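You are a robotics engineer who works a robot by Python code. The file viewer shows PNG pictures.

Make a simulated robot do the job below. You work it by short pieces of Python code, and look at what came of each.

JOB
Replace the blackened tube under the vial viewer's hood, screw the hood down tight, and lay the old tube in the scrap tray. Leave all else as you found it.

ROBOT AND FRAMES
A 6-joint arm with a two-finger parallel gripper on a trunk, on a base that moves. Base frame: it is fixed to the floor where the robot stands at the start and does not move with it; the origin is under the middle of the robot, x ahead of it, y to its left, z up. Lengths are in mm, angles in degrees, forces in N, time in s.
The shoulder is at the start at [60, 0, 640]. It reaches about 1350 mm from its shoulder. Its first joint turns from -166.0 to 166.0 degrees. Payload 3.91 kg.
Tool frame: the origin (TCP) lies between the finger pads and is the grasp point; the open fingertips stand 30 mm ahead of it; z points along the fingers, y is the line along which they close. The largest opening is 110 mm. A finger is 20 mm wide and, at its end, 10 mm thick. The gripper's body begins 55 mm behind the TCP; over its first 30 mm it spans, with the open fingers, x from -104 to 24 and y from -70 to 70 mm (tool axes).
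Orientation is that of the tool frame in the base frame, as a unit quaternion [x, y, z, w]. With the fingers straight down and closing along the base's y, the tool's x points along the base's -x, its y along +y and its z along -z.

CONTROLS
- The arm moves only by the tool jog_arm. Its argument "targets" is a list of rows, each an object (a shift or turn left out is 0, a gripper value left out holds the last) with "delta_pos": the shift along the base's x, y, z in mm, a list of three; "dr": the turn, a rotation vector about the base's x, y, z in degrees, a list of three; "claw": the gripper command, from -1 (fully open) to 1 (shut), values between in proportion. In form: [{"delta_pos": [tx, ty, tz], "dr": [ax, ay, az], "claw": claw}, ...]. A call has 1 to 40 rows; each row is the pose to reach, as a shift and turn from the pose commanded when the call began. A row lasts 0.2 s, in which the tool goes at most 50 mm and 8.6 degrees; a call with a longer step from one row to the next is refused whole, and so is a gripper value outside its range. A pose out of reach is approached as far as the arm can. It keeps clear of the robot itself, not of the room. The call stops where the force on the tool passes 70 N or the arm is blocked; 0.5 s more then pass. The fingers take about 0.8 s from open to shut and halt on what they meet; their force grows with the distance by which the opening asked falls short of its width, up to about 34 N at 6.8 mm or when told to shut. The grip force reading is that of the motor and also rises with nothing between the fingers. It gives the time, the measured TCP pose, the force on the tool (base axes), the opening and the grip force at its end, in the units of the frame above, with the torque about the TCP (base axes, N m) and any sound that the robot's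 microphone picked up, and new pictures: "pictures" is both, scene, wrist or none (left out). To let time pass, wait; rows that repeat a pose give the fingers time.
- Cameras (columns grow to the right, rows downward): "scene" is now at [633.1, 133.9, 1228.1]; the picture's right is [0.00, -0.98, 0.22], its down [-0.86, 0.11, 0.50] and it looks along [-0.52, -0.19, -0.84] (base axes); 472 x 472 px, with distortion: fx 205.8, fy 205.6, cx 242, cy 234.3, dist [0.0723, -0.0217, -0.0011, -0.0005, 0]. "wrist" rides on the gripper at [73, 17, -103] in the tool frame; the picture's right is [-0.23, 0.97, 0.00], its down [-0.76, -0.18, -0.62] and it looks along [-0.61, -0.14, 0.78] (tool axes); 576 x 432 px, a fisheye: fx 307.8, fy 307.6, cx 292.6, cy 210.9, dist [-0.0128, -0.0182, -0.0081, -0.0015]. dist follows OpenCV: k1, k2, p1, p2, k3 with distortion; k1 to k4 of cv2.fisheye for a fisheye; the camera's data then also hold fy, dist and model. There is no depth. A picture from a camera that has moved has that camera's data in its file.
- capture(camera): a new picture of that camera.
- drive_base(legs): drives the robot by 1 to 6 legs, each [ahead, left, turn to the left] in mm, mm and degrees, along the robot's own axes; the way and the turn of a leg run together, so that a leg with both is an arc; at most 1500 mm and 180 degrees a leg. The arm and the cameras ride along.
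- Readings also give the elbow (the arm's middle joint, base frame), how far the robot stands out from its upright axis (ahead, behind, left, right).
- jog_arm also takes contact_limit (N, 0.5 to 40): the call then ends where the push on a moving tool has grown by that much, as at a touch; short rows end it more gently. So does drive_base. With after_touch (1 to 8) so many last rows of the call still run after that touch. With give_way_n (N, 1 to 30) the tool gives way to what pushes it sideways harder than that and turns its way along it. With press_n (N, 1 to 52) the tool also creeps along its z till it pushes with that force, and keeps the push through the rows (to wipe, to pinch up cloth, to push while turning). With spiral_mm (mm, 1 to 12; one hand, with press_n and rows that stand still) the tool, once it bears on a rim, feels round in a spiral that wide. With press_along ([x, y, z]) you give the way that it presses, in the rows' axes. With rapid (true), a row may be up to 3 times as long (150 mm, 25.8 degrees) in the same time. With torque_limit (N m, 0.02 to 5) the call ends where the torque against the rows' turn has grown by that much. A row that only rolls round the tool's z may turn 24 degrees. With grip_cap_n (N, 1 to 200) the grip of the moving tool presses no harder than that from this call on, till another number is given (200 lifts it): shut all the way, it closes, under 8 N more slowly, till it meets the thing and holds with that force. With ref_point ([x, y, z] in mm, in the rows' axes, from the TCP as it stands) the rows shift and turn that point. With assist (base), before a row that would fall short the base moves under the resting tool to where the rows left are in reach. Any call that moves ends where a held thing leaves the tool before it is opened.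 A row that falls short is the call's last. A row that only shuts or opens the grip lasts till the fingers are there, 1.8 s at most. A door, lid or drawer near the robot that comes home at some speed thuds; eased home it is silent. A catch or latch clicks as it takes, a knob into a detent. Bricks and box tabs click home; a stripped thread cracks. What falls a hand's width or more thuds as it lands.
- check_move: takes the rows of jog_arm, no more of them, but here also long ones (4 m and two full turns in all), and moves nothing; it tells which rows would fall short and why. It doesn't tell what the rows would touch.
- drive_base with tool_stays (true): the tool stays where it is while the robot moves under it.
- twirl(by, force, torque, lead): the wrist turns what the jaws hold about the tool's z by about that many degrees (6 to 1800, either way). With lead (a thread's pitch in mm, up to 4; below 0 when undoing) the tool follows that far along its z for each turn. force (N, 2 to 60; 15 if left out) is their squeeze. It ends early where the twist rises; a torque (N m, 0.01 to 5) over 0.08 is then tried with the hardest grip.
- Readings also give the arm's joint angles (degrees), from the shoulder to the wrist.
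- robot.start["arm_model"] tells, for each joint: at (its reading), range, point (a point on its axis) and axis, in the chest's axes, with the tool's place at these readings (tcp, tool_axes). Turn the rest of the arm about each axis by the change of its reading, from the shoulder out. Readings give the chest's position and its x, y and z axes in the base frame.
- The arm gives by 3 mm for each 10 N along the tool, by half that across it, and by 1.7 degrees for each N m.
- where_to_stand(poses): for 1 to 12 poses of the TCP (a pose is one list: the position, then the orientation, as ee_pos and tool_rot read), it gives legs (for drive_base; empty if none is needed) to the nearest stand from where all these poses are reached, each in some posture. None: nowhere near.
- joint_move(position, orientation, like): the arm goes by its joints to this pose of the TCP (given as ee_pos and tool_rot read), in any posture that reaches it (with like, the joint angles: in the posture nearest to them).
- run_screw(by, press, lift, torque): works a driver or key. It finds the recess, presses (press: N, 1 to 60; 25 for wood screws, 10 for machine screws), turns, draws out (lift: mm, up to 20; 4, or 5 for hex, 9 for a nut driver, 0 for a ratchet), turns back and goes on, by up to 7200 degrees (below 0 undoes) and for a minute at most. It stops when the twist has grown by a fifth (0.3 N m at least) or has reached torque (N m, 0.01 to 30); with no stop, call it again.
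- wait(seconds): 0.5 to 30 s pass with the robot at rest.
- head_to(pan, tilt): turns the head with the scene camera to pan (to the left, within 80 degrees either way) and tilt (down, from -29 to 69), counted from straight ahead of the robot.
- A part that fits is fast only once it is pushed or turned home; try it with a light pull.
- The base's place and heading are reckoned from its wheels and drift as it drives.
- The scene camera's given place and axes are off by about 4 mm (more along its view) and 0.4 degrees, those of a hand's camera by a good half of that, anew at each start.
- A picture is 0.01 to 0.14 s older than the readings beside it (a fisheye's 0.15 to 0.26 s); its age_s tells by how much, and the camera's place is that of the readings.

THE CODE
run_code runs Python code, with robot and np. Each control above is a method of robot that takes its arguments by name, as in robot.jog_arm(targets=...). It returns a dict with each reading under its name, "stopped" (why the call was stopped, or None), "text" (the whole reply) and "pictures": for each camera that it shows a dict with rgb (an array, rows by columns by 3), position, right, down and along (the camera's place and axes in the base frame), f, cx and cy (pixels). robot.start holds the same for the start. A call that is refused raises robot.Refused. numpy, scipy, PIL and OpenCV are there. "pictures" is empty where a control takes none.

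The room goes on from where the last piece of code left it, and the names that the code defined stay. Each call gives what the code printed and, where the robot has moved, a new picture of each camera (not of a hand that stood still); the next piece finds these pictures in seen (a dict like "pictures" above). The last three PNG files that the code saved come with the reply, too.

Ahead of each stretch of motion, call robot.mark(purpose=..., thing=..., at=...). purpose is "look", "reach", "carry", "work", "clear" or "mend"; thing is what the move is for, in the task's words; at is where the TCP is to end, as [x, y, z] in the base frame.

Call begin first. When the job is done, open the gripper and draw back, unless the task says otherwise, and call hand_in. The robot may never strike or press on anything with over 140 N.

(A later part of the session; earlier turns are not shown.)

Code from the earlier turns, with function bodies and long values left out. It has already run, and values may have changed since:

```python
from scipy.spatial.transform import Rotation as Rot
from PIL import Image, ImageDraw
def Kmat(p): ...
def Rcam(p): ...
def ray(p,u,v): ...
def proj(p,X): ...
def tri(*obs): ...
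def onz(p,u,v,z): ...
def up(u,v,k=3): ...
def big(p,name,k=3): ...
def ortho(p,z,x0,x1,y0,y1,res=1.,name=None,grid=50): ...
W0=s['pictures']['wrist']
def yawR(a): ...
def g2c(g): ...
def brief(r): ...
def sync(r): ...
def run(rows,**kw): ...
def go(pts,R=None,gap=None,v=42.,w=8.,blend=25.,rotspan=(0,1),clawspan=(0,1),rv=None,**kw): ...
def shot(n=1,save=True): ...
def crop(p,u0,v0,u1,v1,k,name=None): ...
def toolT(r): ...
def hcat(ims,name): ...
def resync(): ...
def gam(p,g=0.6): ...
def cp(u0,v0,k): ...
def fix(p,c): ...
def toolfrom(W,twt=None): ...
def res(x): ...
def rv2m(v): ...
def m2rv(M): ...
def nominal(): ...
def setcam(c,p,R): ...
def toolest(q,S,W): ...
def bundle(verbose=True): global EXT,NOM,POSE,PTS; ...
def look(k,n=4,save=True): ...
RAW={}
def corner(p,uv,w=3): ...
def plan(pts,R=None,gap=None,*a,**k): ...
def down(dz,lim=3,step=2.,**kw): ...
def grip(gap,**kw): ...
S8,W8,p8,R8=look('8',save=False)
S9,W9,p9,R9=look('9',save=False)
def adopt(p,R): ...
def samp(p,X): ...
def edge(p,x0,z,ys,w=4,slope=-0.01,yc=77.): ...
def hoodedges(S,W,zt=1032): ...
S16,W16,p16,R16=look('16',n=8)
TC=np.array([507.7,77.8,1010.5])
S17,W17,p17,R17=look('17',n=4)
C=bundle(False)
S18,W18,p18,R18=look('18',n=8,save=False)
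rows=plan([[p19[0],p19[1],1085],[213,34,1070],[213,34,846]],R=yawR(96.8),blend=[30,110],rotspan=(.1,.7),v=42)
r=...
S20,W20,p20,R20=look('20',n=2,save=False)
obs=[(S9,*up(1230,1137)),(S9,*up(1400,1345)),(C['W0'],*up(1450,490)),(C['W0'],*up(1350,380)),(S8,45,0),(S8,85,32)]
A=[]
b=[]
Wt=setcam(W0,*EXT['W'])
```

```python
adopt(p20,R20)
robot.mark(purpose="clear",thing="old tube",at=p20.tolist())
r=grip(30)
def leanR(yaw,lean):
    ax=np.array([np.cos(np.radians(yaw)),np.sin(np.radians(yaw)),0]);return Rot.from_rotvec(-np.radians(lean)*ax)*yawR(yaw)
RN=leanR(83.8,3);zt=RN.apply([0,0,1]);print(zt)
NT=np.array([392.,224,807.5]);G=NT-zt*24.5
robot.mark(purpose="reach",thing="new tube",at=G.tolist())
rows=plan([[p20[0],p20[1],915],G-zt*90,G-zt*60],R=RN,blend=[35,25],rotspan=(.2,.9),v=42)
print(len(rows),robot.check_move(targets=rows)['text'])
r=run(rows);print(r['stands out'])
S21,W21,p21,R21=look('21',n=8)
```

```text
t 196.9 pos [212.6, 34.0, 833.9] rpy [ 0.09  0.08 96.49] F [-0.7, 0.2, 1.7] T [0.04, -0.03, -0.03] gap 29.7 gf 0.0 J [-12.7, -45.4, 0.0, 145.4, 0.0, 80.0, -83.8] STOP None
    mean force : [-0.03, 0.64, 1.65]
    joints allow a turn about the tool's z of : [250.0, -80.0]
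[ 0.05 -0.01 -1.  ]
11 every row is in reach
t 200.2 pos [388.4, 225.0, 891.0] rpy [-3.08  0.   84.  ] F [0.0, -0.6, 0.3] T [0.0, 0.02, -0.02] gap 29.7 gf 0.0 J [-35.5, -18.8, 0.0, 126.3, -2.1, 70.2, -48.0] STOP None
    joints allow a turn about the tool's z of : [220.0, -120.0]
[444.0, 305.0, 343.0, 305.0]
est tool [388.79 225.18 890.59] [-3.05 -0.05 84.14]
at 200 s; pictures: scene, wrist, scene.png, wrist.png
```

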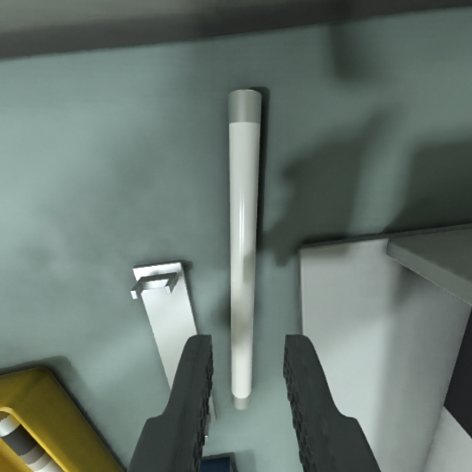

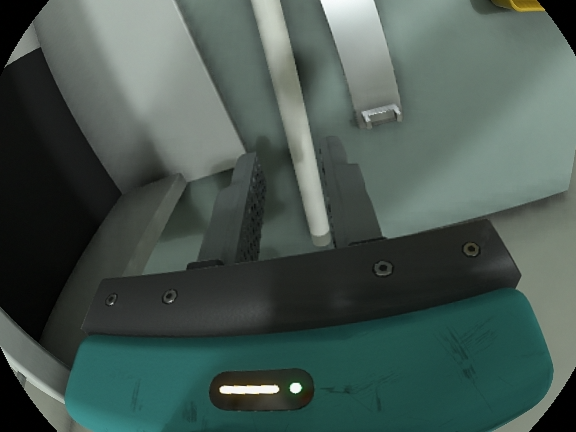

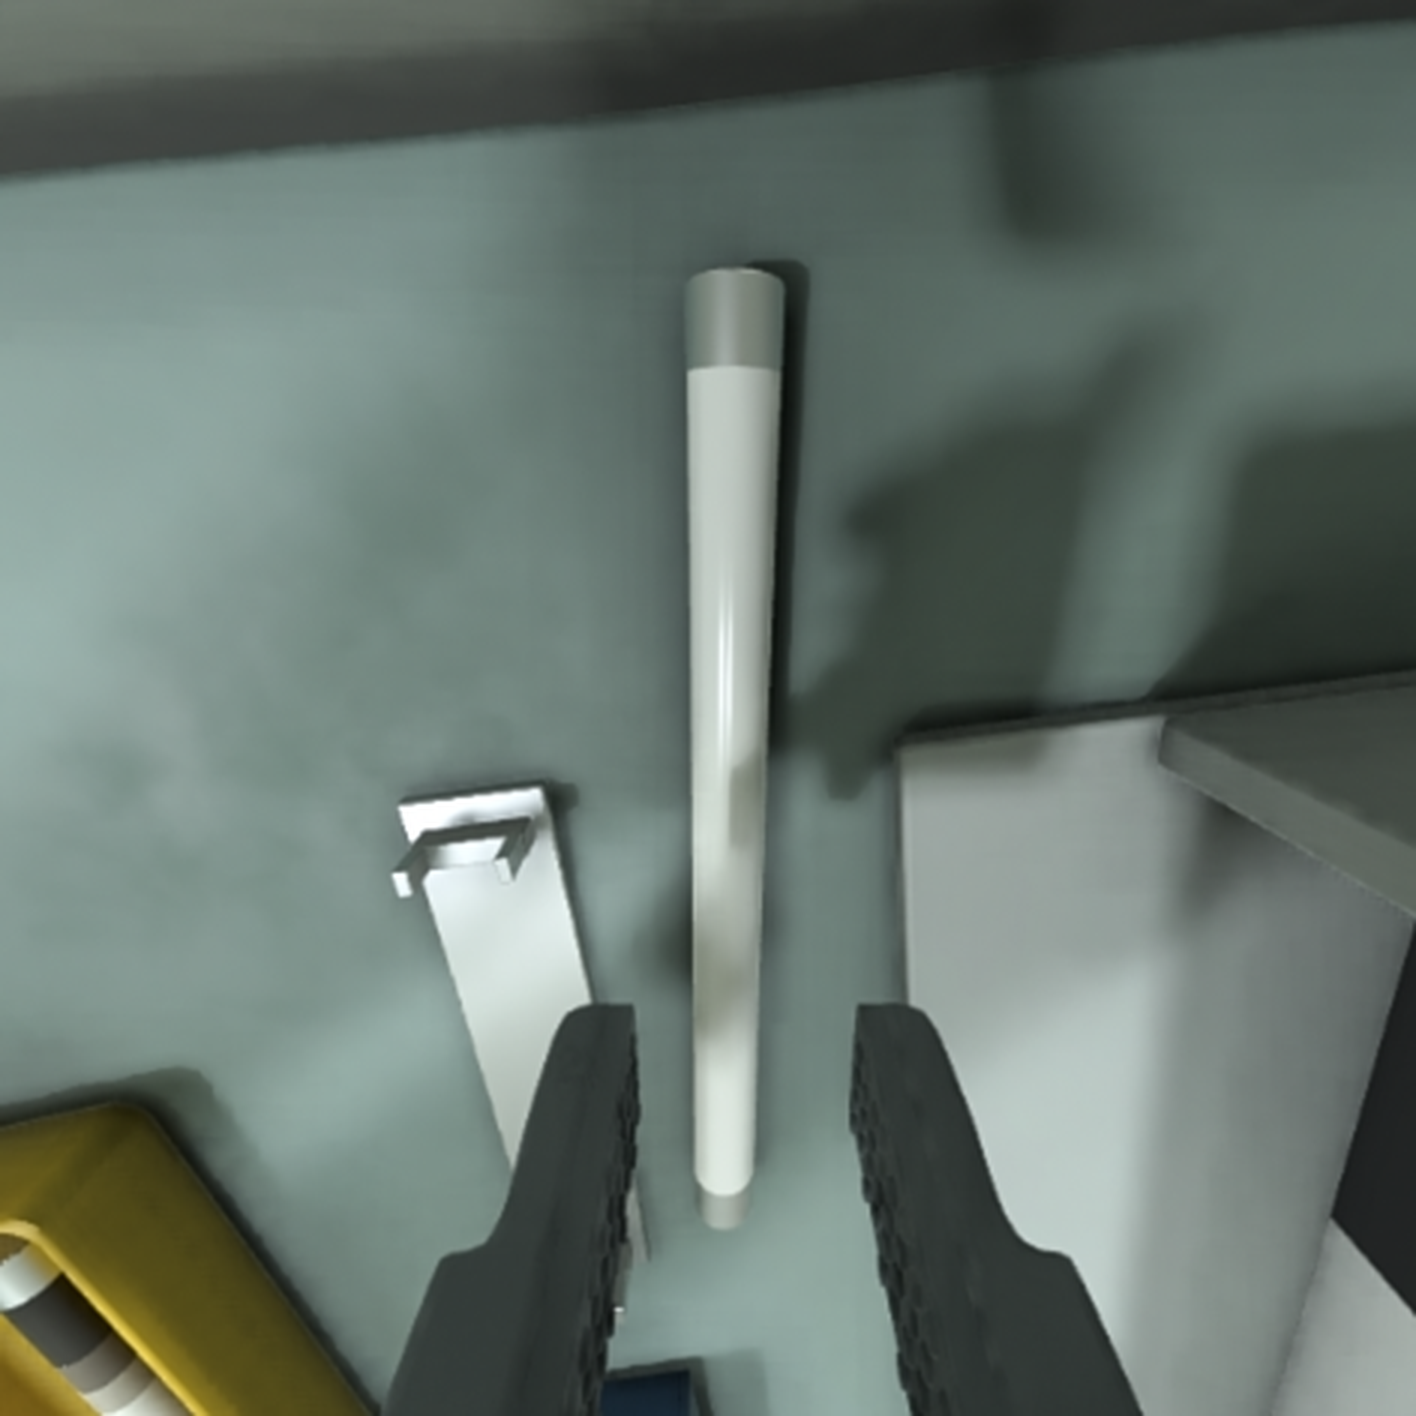

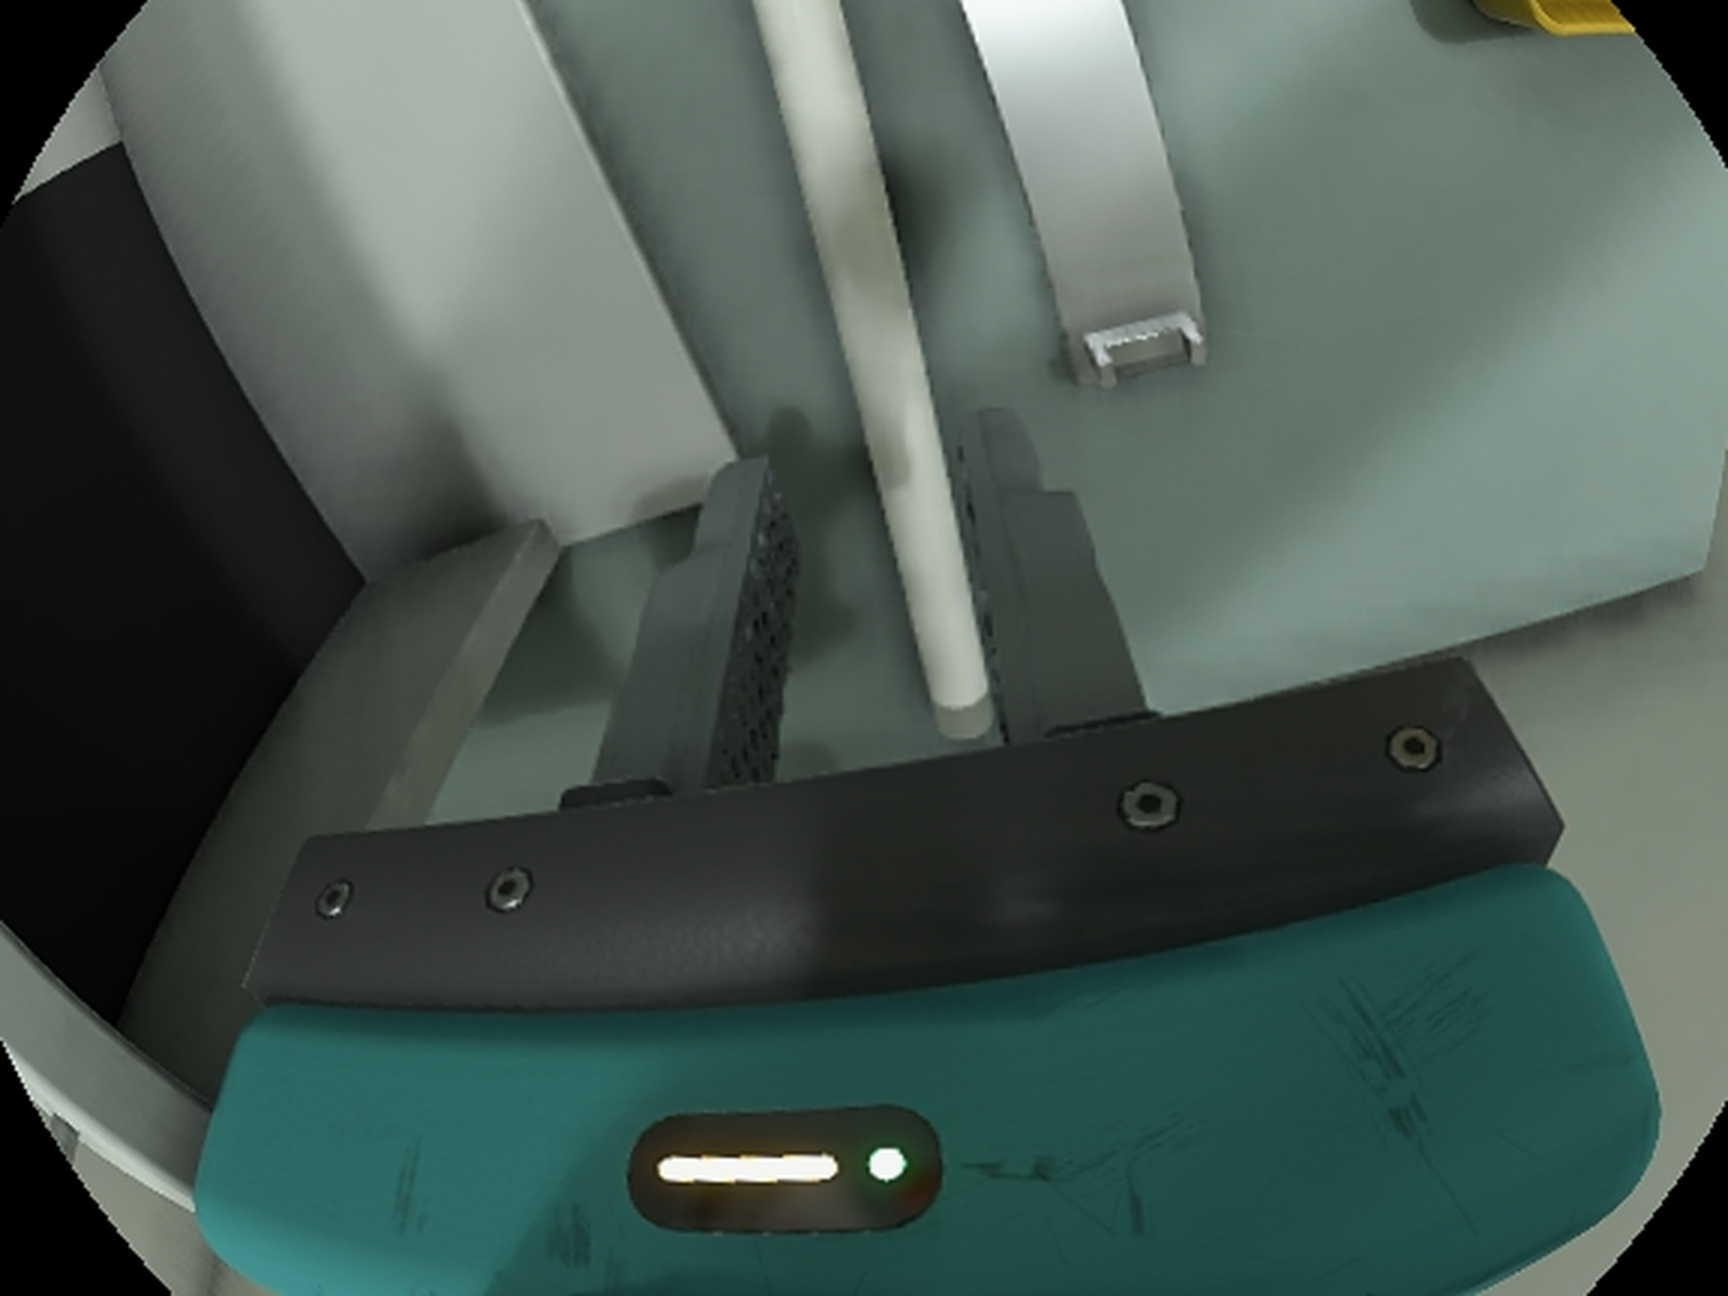

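```python
L1=tri((S21,*up(734,366)),(W21,*up(959,709)));L0=tri((S21,*up(735,267)),(W21,*up(966,739)));print(L1,L0)
print(tri((S21,*up(901,746)),(W21,*up(741,487))),tri((S21,*up(1165,715)),(W21,*up(561,547))))
for z in(814.5,816):
    A=onz(S21,*up(734,366),z);B=onz(S21,*up(723,1195),z);print(A,B,(A+B)/2,np.linalg.norm(A-B),np.degrees(np.arctan2(*(A-B)[1::-1])))
    A=onz(S21,*up(735,267),z);B=onz(S21,*up(722,1229),z);print(A,B,(A+B)/2,np.linalg.norm(A-B))
print(onz(W21,*up(797,1),807.5),onz(W21,*up(890,400),807.5),onz(W21,*up(957,690),807.5))
print(onz(S21,*up(734,380),807.5),onz(S21,*up(728,800),807.5),onz(S21,*up(724,1150),807.5))
print('old',onz(S16,*up(747,358),1018.3),onz(S16,246.3,393.3,1018.3))
```

```text
(array([401.44, 319.83, 816.04]), [0.7, 0.7]) (array([403.03, 332.99, 814.47]), [0.8, 0.8])
(array([432.47, 244.83, 806.15]), [1.5, 1.5]) (array([487.02, 245.73, 806.63]), [0.2, 0.2])
[400.86 320.2  814.5 ] [378.95 126.51 814.5 ] [389.91 223.35 814.5 ] 194.91947251343802 83.54660691324773
[402.28 333.14 814.5 ] [377.38 113.9  814.5 ] [389.83 223.52 814.5 ] 220.64912416486712
[400.74 319.98 816.  ] [379.12 128.85 816.  ] [389.93 224.42 816.  ] 192.3536077496307 83.54660691324773
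[402.14 332.75 816.  ] [377.57 116.4  816.  ] [389.85 224.58 816.  ] 217.7445615495515
[381.59 145.48 807.5 ] [393.04 233.81 807.5 ] [402.87 320.6  807.5 ]
[401.24 319.12 807.5 ] [391.93 237.67 807.5 ] [380.2  132.48 807.5 ]
old [ 506.08  173.49 1018.3 ] [ 508.43  -18.93 1018.3 ]
at 200 s; pictures: none, as the robot has not moved
```

```python
adopt(p21,R21)
RN=leanR(83.4,3);zt=RN.apply([0,0,1]);NT=np.array([390.9,224.3,808]);G=NT-zt*24.3
r=go([G-zt*7],R=RN,v=25)
r=run([{'delta_pos':(zt*a).tolist()} for a in(4,7)],contact_limit=3)
S22,W22,p22,R22=look('22',n=2,save=False)
if not r['stopped'] and abs(r['wrist_force'][2])<2:
    r=grip(0,grip_cap_n=22)
    S23,W23,p23,R23=look('23',n=8,save=False)
    hcat([crop(S18,190,0,320,472,3),crop(S23,190,0,320,472,3)],'a.png')
```

```text
t 201.6 pos [387.8, 224.4, 839.6] rpy [-2.92 -0.01 83.27] F [0.3, 0.3, -0.4] T [0.0, -0.04, 0.0] gap 29.7 gf 0.1 J [-35.5, -17.4, 0.0, 130.6, -2.2, 64.6, -46.8] STOP None
    joints allow a turn about the tool's z of : [220.0, -120.0]
t 202.4 pos [387.8, 224.2, 833.4] rpy [-2.92 -0.01 83.27] F [-0.1, -0.8, 0.4] T [-0.01, 0.0, 0.0] gap 29.7 gf 0.0 J [-35.4, -17.1, 0.0, 131.2, -2.2, 63.8, -46.8] STOP None
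    joints allow a turn about the tool's z of : [220.0, -120.0]
est tool [387.97 224.48 833.07] [-2.91 -0.01 83.24]
t 203.5 pos [389.0, 224.2, 832.9] rpy [-2.92 -0.01 83.27] F [0.2, -0.3, 0.3] T [0.03, 0.01, -0.03] gap 14.9 gf 21.8 J [-35.3, -17.1, 0.0, 131.2, -2.2, 63.8, -47.0] STOP None
    mean force : [0.04, 0.12, -0.26]
    joints allow a turn about the tool's z of : [220.0, -120.0]
est tool [389.14 224.01 833.44] [-2.92  0.03 83.24]
at 204 s; pictures: scene, wrist, a.png
```

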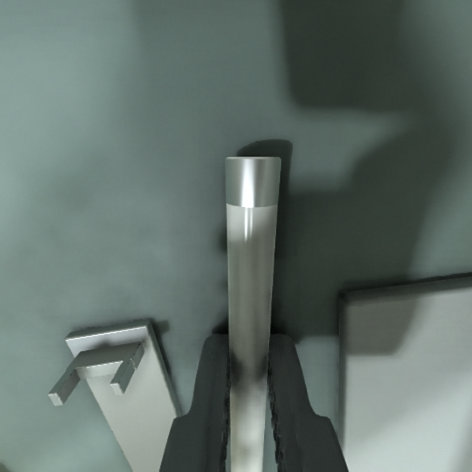

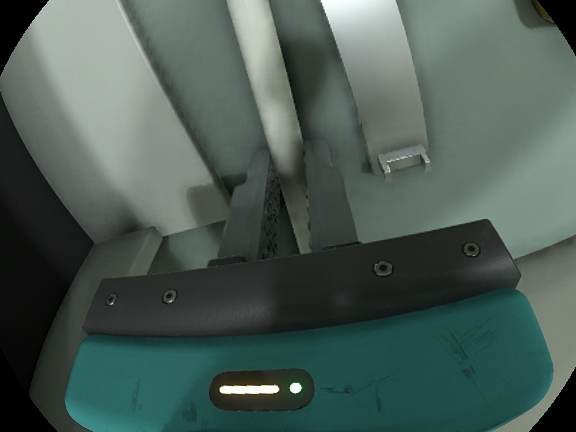

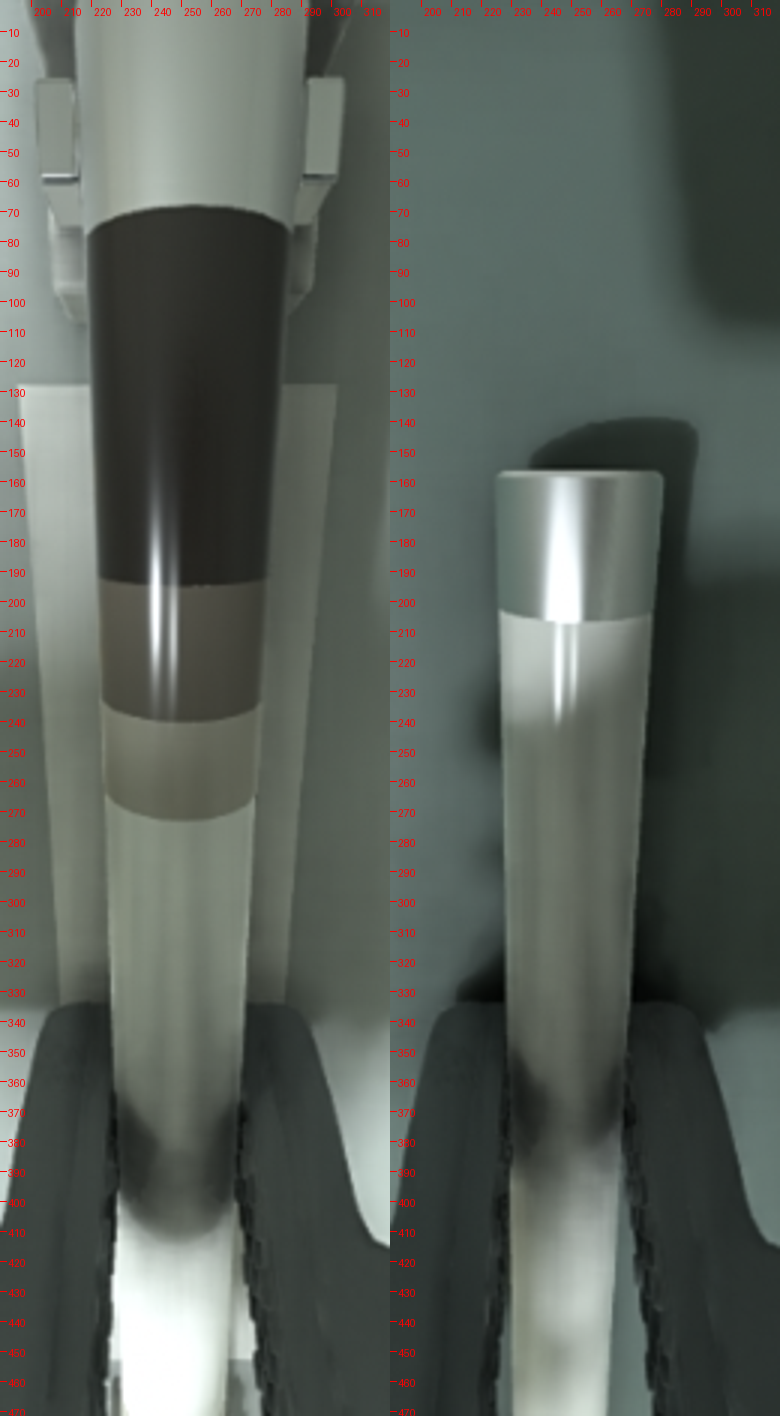

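```python
hcat([Image.fromarray(S22['rgb']).resize((944,944)),Image.fromarray(S23['rgb']).resize((944,944))],'a.png')
hcat([ortho(P,808,330,450,120,370,.45,grid=20) for P in(S21,S22,S23)],'b.png')
for uv in((252.5,156.3),(251.5,207)):
    X=onz(S23,*uv,815.7);print(X,R23.T@(X-p23))
print(tri((S23,343,292),(W23,232,220)), onz(S23,343,292,806))
```

```text
[398.85 302.85 815.7 ] [-79.44   0.54  17.69]
[397.31 290.09 815.7 ] [-66.59   0.56  17.7 ]
(array([433.21, 248.19, 804.4 ]), [2.7, 2.7]) [429.23 250.62 806.  ]
at 204 s; pictures: a.png, b.png
```

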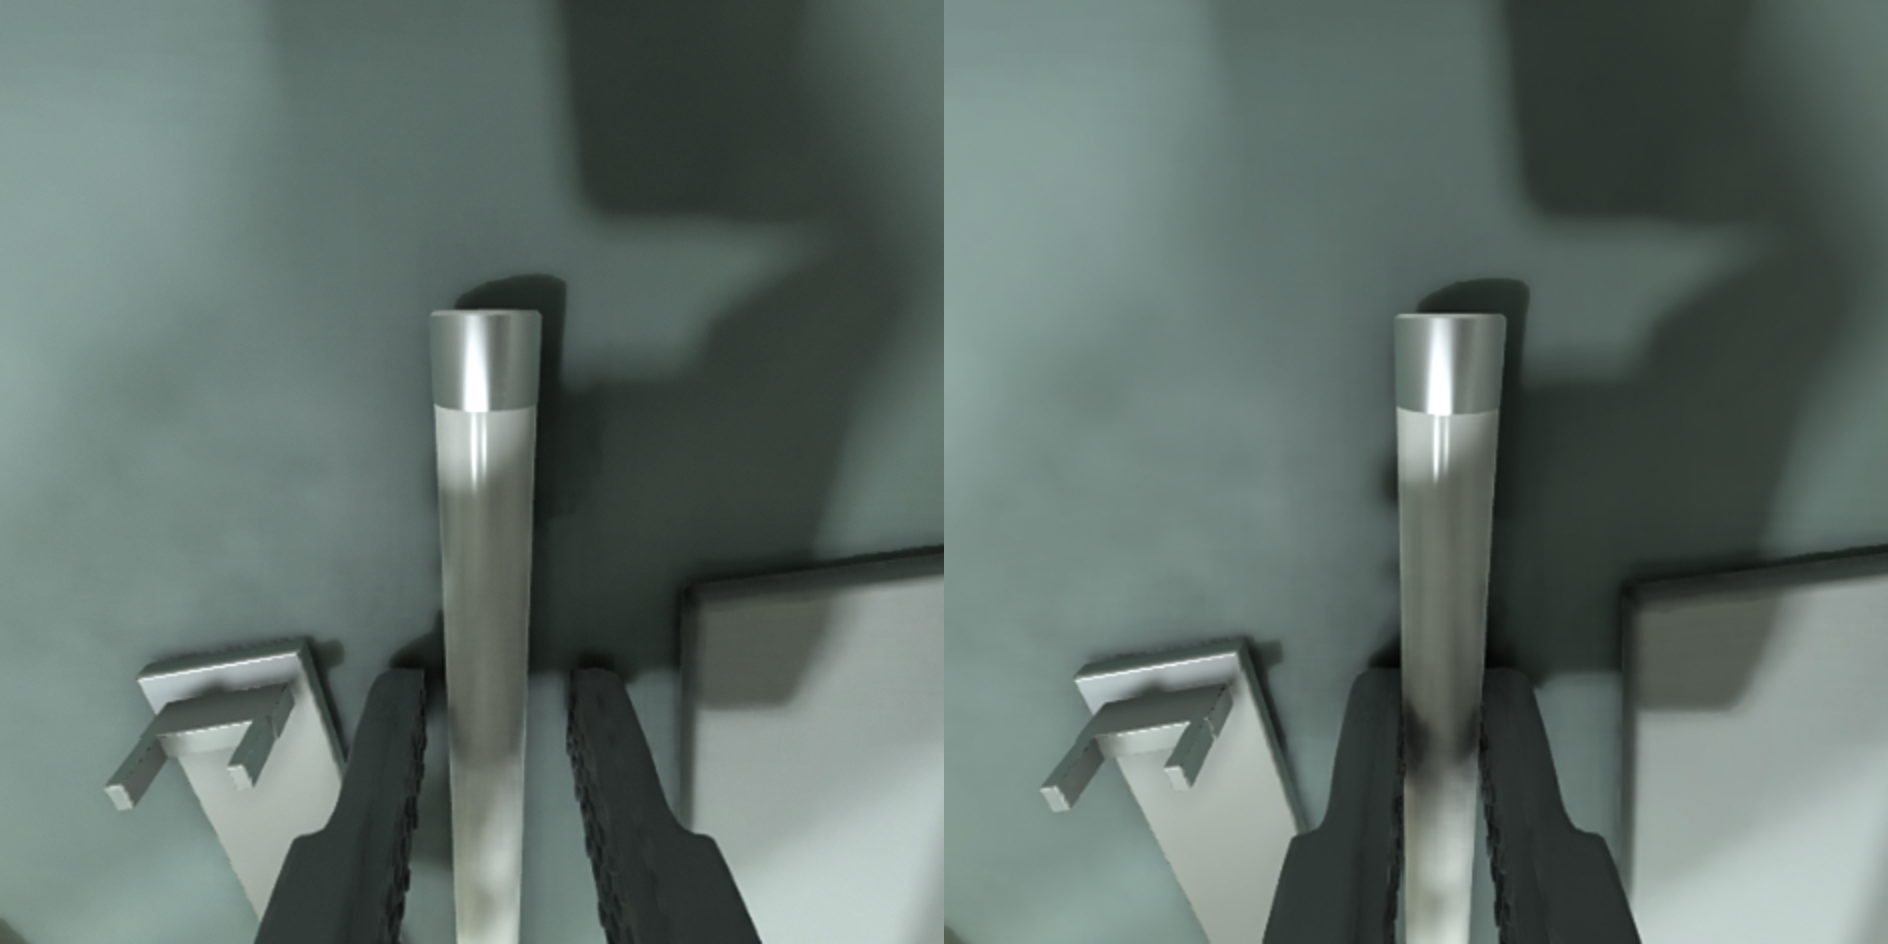

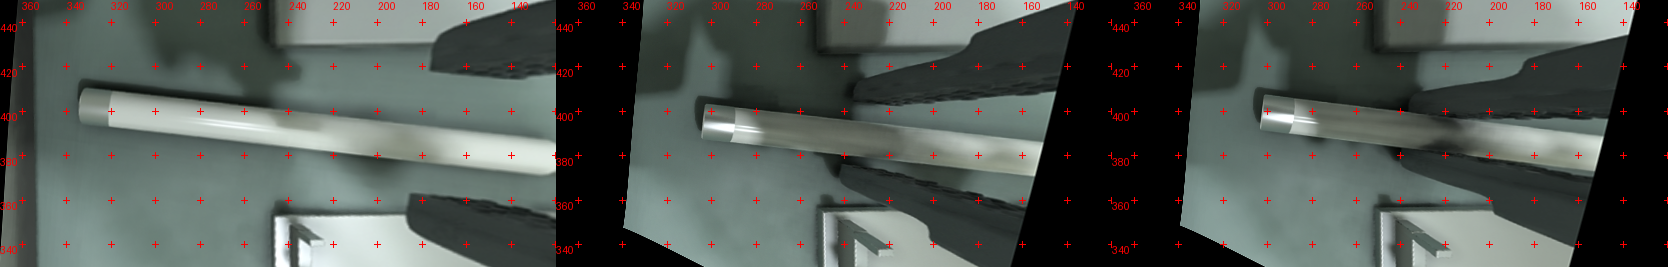

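```python
adopt(p23,R23)
G=p23+R23[:,0]*29.6+np.array([0,0,-.8])
robot.mark(purpose="mend",thing="new tube",at=G.tolist())
r=grip(26)
r=go([G],v=16)
S24,W24,p24,R24=look('24',n=4,save=False)
hcat([crop(S18,190,0,320,472,3),crop(S24,190,0,320,472,3)],'a.png')
```

```text
t 204.1 pos [387.4, 225.1, 833.6] rpy [-3.33  0.05 83.27] F [0.1, -0.1, -1.1] T [-0.01, -0.03, 0.0] gap 26.0 gf 0.1 J [-35.6, -17.2, 0.0, 131.3, -2.6, 63.5, -46.4] STOP None
    mean force : [0.33, -0.35, -0.3]
    joints allow a turn about the tool's z of : [220.0, -120.0]
t 205.3 pos [385.0, 195.1, 832.8] rpy [-3.16 -0.11 83.19] F [0.5, -0.1, -0.6] T [-0.01, 0.0, -0.02] gap 26.0 gf 0.1 J [-32.0, -19.2, 0.0, 132.8, -2.2, 63.8, -50.3] STOP None
    joints allow a turn about the tool's z of : [220.0, -120.0]
est tool [385.43 194.7  832.87] [-3.15 -0.07 83.26]
at 205 s; pictures: scene, wrist, a.png
```

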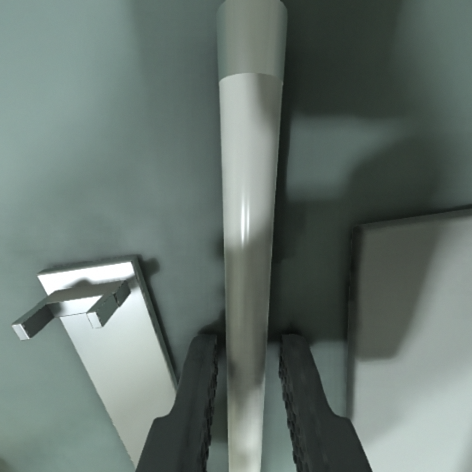

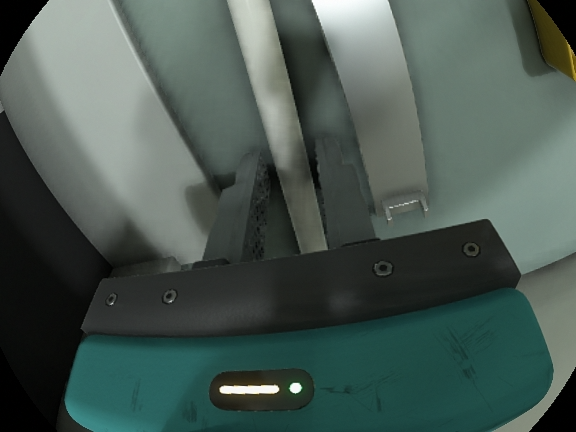

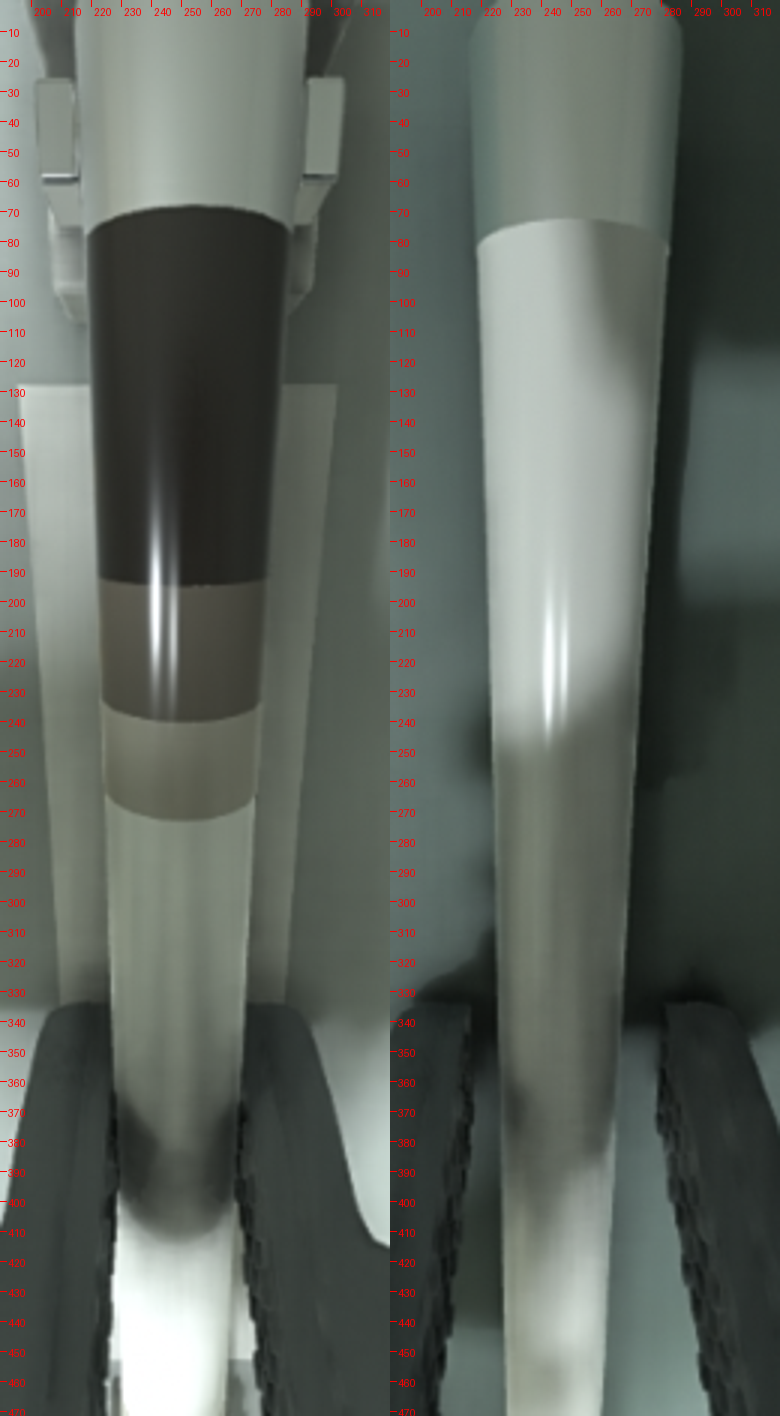

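```python
r=grip(0,grip_cap_n=22)
S25,W25,p25,R25=look('25',n=4,save=False);adopt(p25,R25)
assert 13<r['finger_gap']<17
robot.mark(purpose="carry",thing="new tube",at=[TC[0],TC[1],1053])
rows=plan([p25-zt*120,[385,140,1105],[TC[0],TC[1],1100],[TC[0],TC[1],1053]],R=yawR(90.62),blend=[50,55,28],rotspan=(.35,.85),v=40)
print(len(rows),robot.check_move(targets=rows)['text'])
print(np.array([q['delta_pos'] for q in rows]).round()+p25.round())
r=run(rows)
S26,W26,p26,R26=look('26',n=8)
```

```text
t 206.3 pos [384.7, 195.6, 832.8] rpy [-3.17  0.05 83.19] F [-0.6, 0.8, 0.5] T [-0.01, 0.0, -0.02] gap 14.9 gf 20.2 J [-32.0, -19.1, 0.0, 132.8, -2.2, 63.9, -50.3] STOP None
    mean force : [0.0, 0.26, -0.28]
    joints allow a turn about the tool's z of : [220.0, -120.0]
est tool [385.25 194.98 832.73] [-3.09  0.   83.24]
14 every row is in reach
[[ 385.  195.  842.]
 [ 383.  195.  870.]
 [ 381.  195.  907.]
 [ 380.  193.  944.]
 [ 380.  185.  981.]
 [ 381.  173. 1016.]
 [ 383.  160. 1051.]
 [ 390.  145. 1083.]
 [ 415.  126. 1102.]
 [ 448.  108. 1103.]
 [ 481.   91. 1101.]
 [ 506.   78. 1083.]
 [ 507.   78. 1061.]
 [ 507.   78. 1053.]]
t 209.6 pos [508.3, 77.4, 1052.5] rpy [ 0.16 -0.16 90.65] F [0.0, 1.2, -0.3] T [-0.02, 0.02, 0.01] gap 14.8 gf 20.7 J [-9.8, -13.7, 0.0, 105.2, 0.1, 88.5, -80.8] STOP None
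    joints allow a turn about the tool's z of : [250.0, -90.0]
est tool [ 507.99   77.97 1052.53] [ 0.12 -0.11 90.67]
at 210 s; pictures: scene, wrist, scene.png, wrist.png
```

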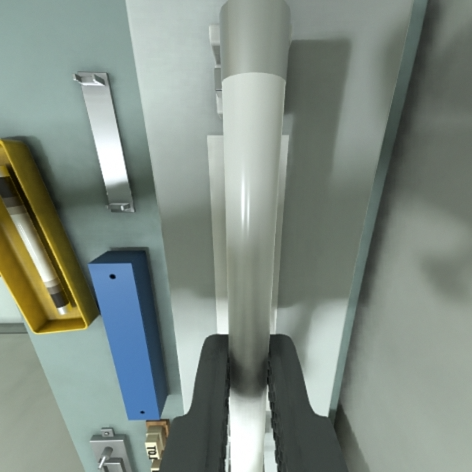

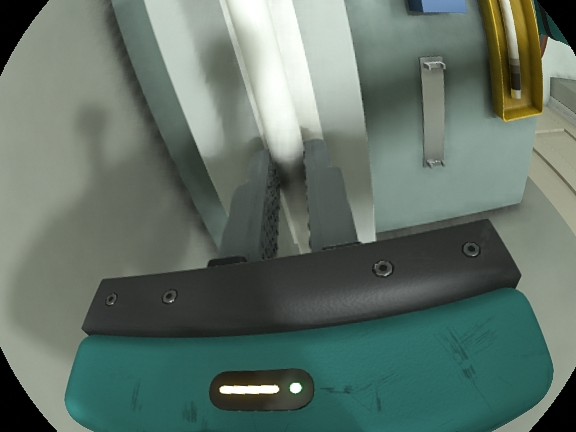

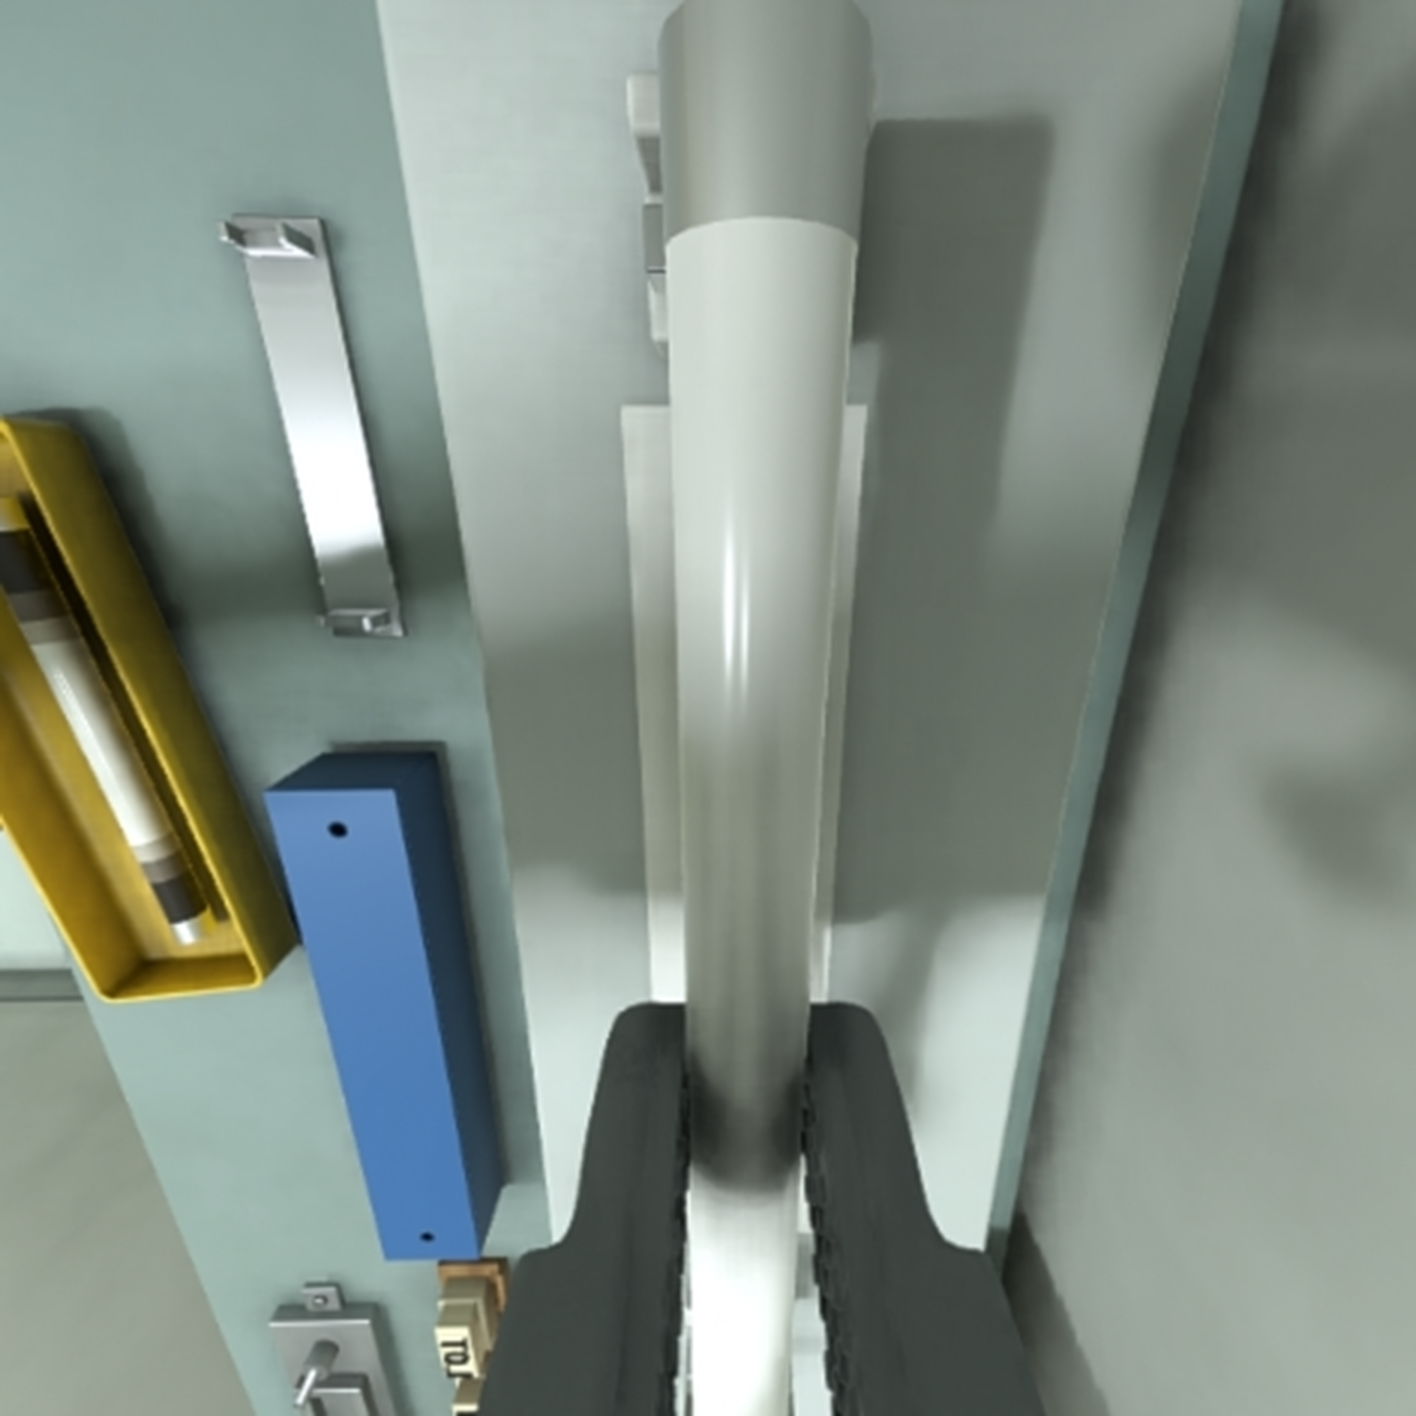

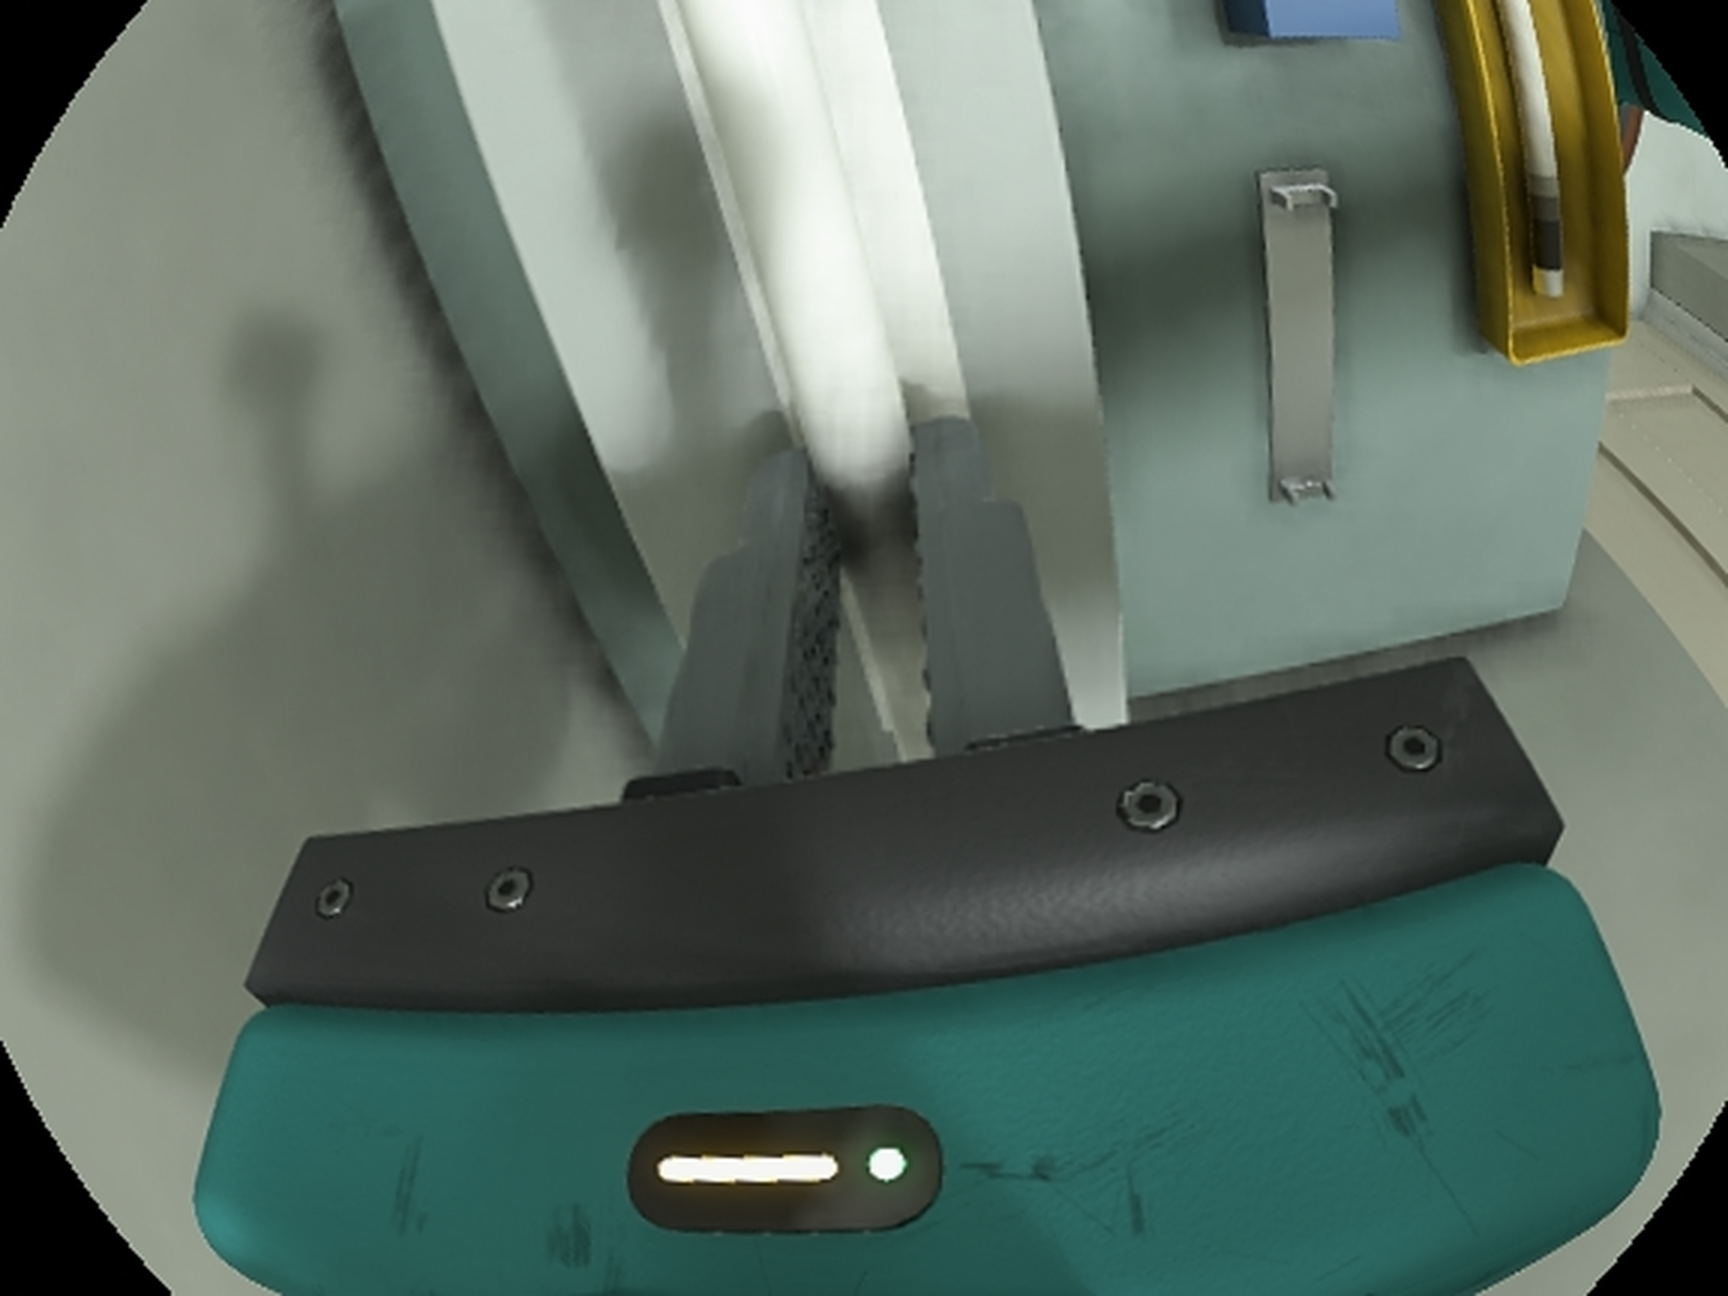

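```python
def sub_u(p,u0,v,w=4,h=2):
    g=p['rgb'][v-h:v+h+1].astype(float).mean(0);d=np.linalg.norm(np.diff(g,axis=0),axis=1);a=int(round(u0))-w
    i=a+d[a:a+2*w].argmax();q=d[i-1:i+2];return i+.5+(q[2]-q[0])/q.sum()
def sub_v(p,u,v0,w=4,h=2):
    g=p['rgb'][:,u-h:u+h+1].astype(float).mean(1);d=np.linalg.norm(np.diff(g,axis=0),axis=1);a=int(round(v0))-w
    i=a+d[a:a+2*w].argmax();q=d[i-1:i+2];return i+.5+(q[2]-q[0])/q.sum()
def axis_at(p,ul,ur,v,rad=7.75):
    a=ray(p,sub_u(p,ul,v),v)[1];b=ray(p,sub_u(p,ur,v),v)[1];o=p['position']
    ta,tb=np.arctan2(a[0]+.0108*a[1],-a[2]),np.arctan2(b[0]+.0108*b[1],-b[2]);D=rad/np.sin((tb-ta)/2);m=a+b
    return o+m*(D*np.cos((ta+tb)/2)/-m[2])
print('old',axis_at(S18,219.5,284,100),axis_at(S18,222,279,180),axis_at(S18,230,265,466))
print('new',axis_at(S26,222,283,100),axis_at(S26,225,278,180),axis_at(S26,231,264,455))
for nm,S,ua,ub,v0,vc,zt_ in(('old',S18,196,302,127.5,67.5,1018.3),('new',S26,207,288.5,134.5,72,p26[2]-17)):
    va=sub_v(S,int(ua+6),v0);vb=sub_v(S,int(ub-3),v0,h=1)
    A=onz(S,sub_u(S,ua,int(v0)+5),va,991.5);B=onz(S,sub_u(S,ub,int(v0)+5,w=3),vb,991.5);Cc=onz(S,254,sub_v(S,254,vc),zt_)
    print(nm,'refl',A,B,(A+B)/2,'cap',Cc,Cc[1]-(A+B)[1]/2)
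    print('  S plate near',edge(S,463,991,np.arange(60,195,5)),'far',edge(S,566,991,np.arange(60,195,5),w=2))
for W in(W18,W26): print('W plate near',edge(W,463,991,np.arange(10,65,5)),'far',edge(W,566,991,np.arange(10,95,5)))
print('stop',onz(S26,*up(640,135),1015))
```

```text
old [ 506.47  169.34 1009.66] [ 506.61  150.94 1010.71] [ 508.25   24.81 1012.26]
new [ 506.39  170.5  1029.09] [ 506.54  151.11 1028.02] [ 507.63   26.9  1031.06]
old refl [489.1  165.48 991.5 ] [524.   165.98 991.5 ] [506.55 165.73 991.5 ] cap [ 506.41  172.64 1018.3 ] 6.912254614495708
  S plate near [464.56   1.87   1.43  27.  ] far [566.01   0.92   1.    27.  ]
new refl [488.65 166.33 991.5 ] [523.8  166.86 991.5 ] [506.22 166.6  991.5 ] cap [ 506.24  174.1  1035.53] 7.5028295549777795
  S plate near [464.     0.66   0.33  27.  ] far [565.23   0.64   0.34  27.  ]
W plate near [464.34   0.7    0.03  11.  ] far [566.28   0.29   0.1   17.  ]
W plate near [464.35   0.75   0.05  11.  ] far [565.75   0.27   0.08  17.  ]
stop [ 495.32  186.6  1015.  ]
at 210 s; pictures: none, as the robot has not moved
```

```python
adopt(p26,R26)
robot.mark(purpose="work",thing="new tube into the clips",at=[507.9,77.2,1034.5])
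r=run([{'delta_pos':[0,-.7,-z]} for z in(2.5,5,7,9,11,13,15,17)],contact_limit=5)
S27,W27,p27,R27=look('27',n=4,save=False)
hcat([crop(S18,190,0,320,472,3),crop(S27,190,0,320,472,3)],'a.png')
```

```text
t 211.6 pos [507.0, 75.7, 1036.2] rpy [ 0.16 -0.16 90.65] F [0.3, -0.1, -0.4] T [0.0, -0.01, 0.01] gap 14.8 gf 20.6 J [-9.6, -13.8, 0.0, 107.0, 0.1, 86.9, -81.0] STOP None
    joints allow a turn about the tool's z of : [250.0, -90.0]
est tool [ 507.82   76.17 1036.26] [ 0.17 -0.1  90.67]
at 212 s; pictures: scene, wrist, a.png
```

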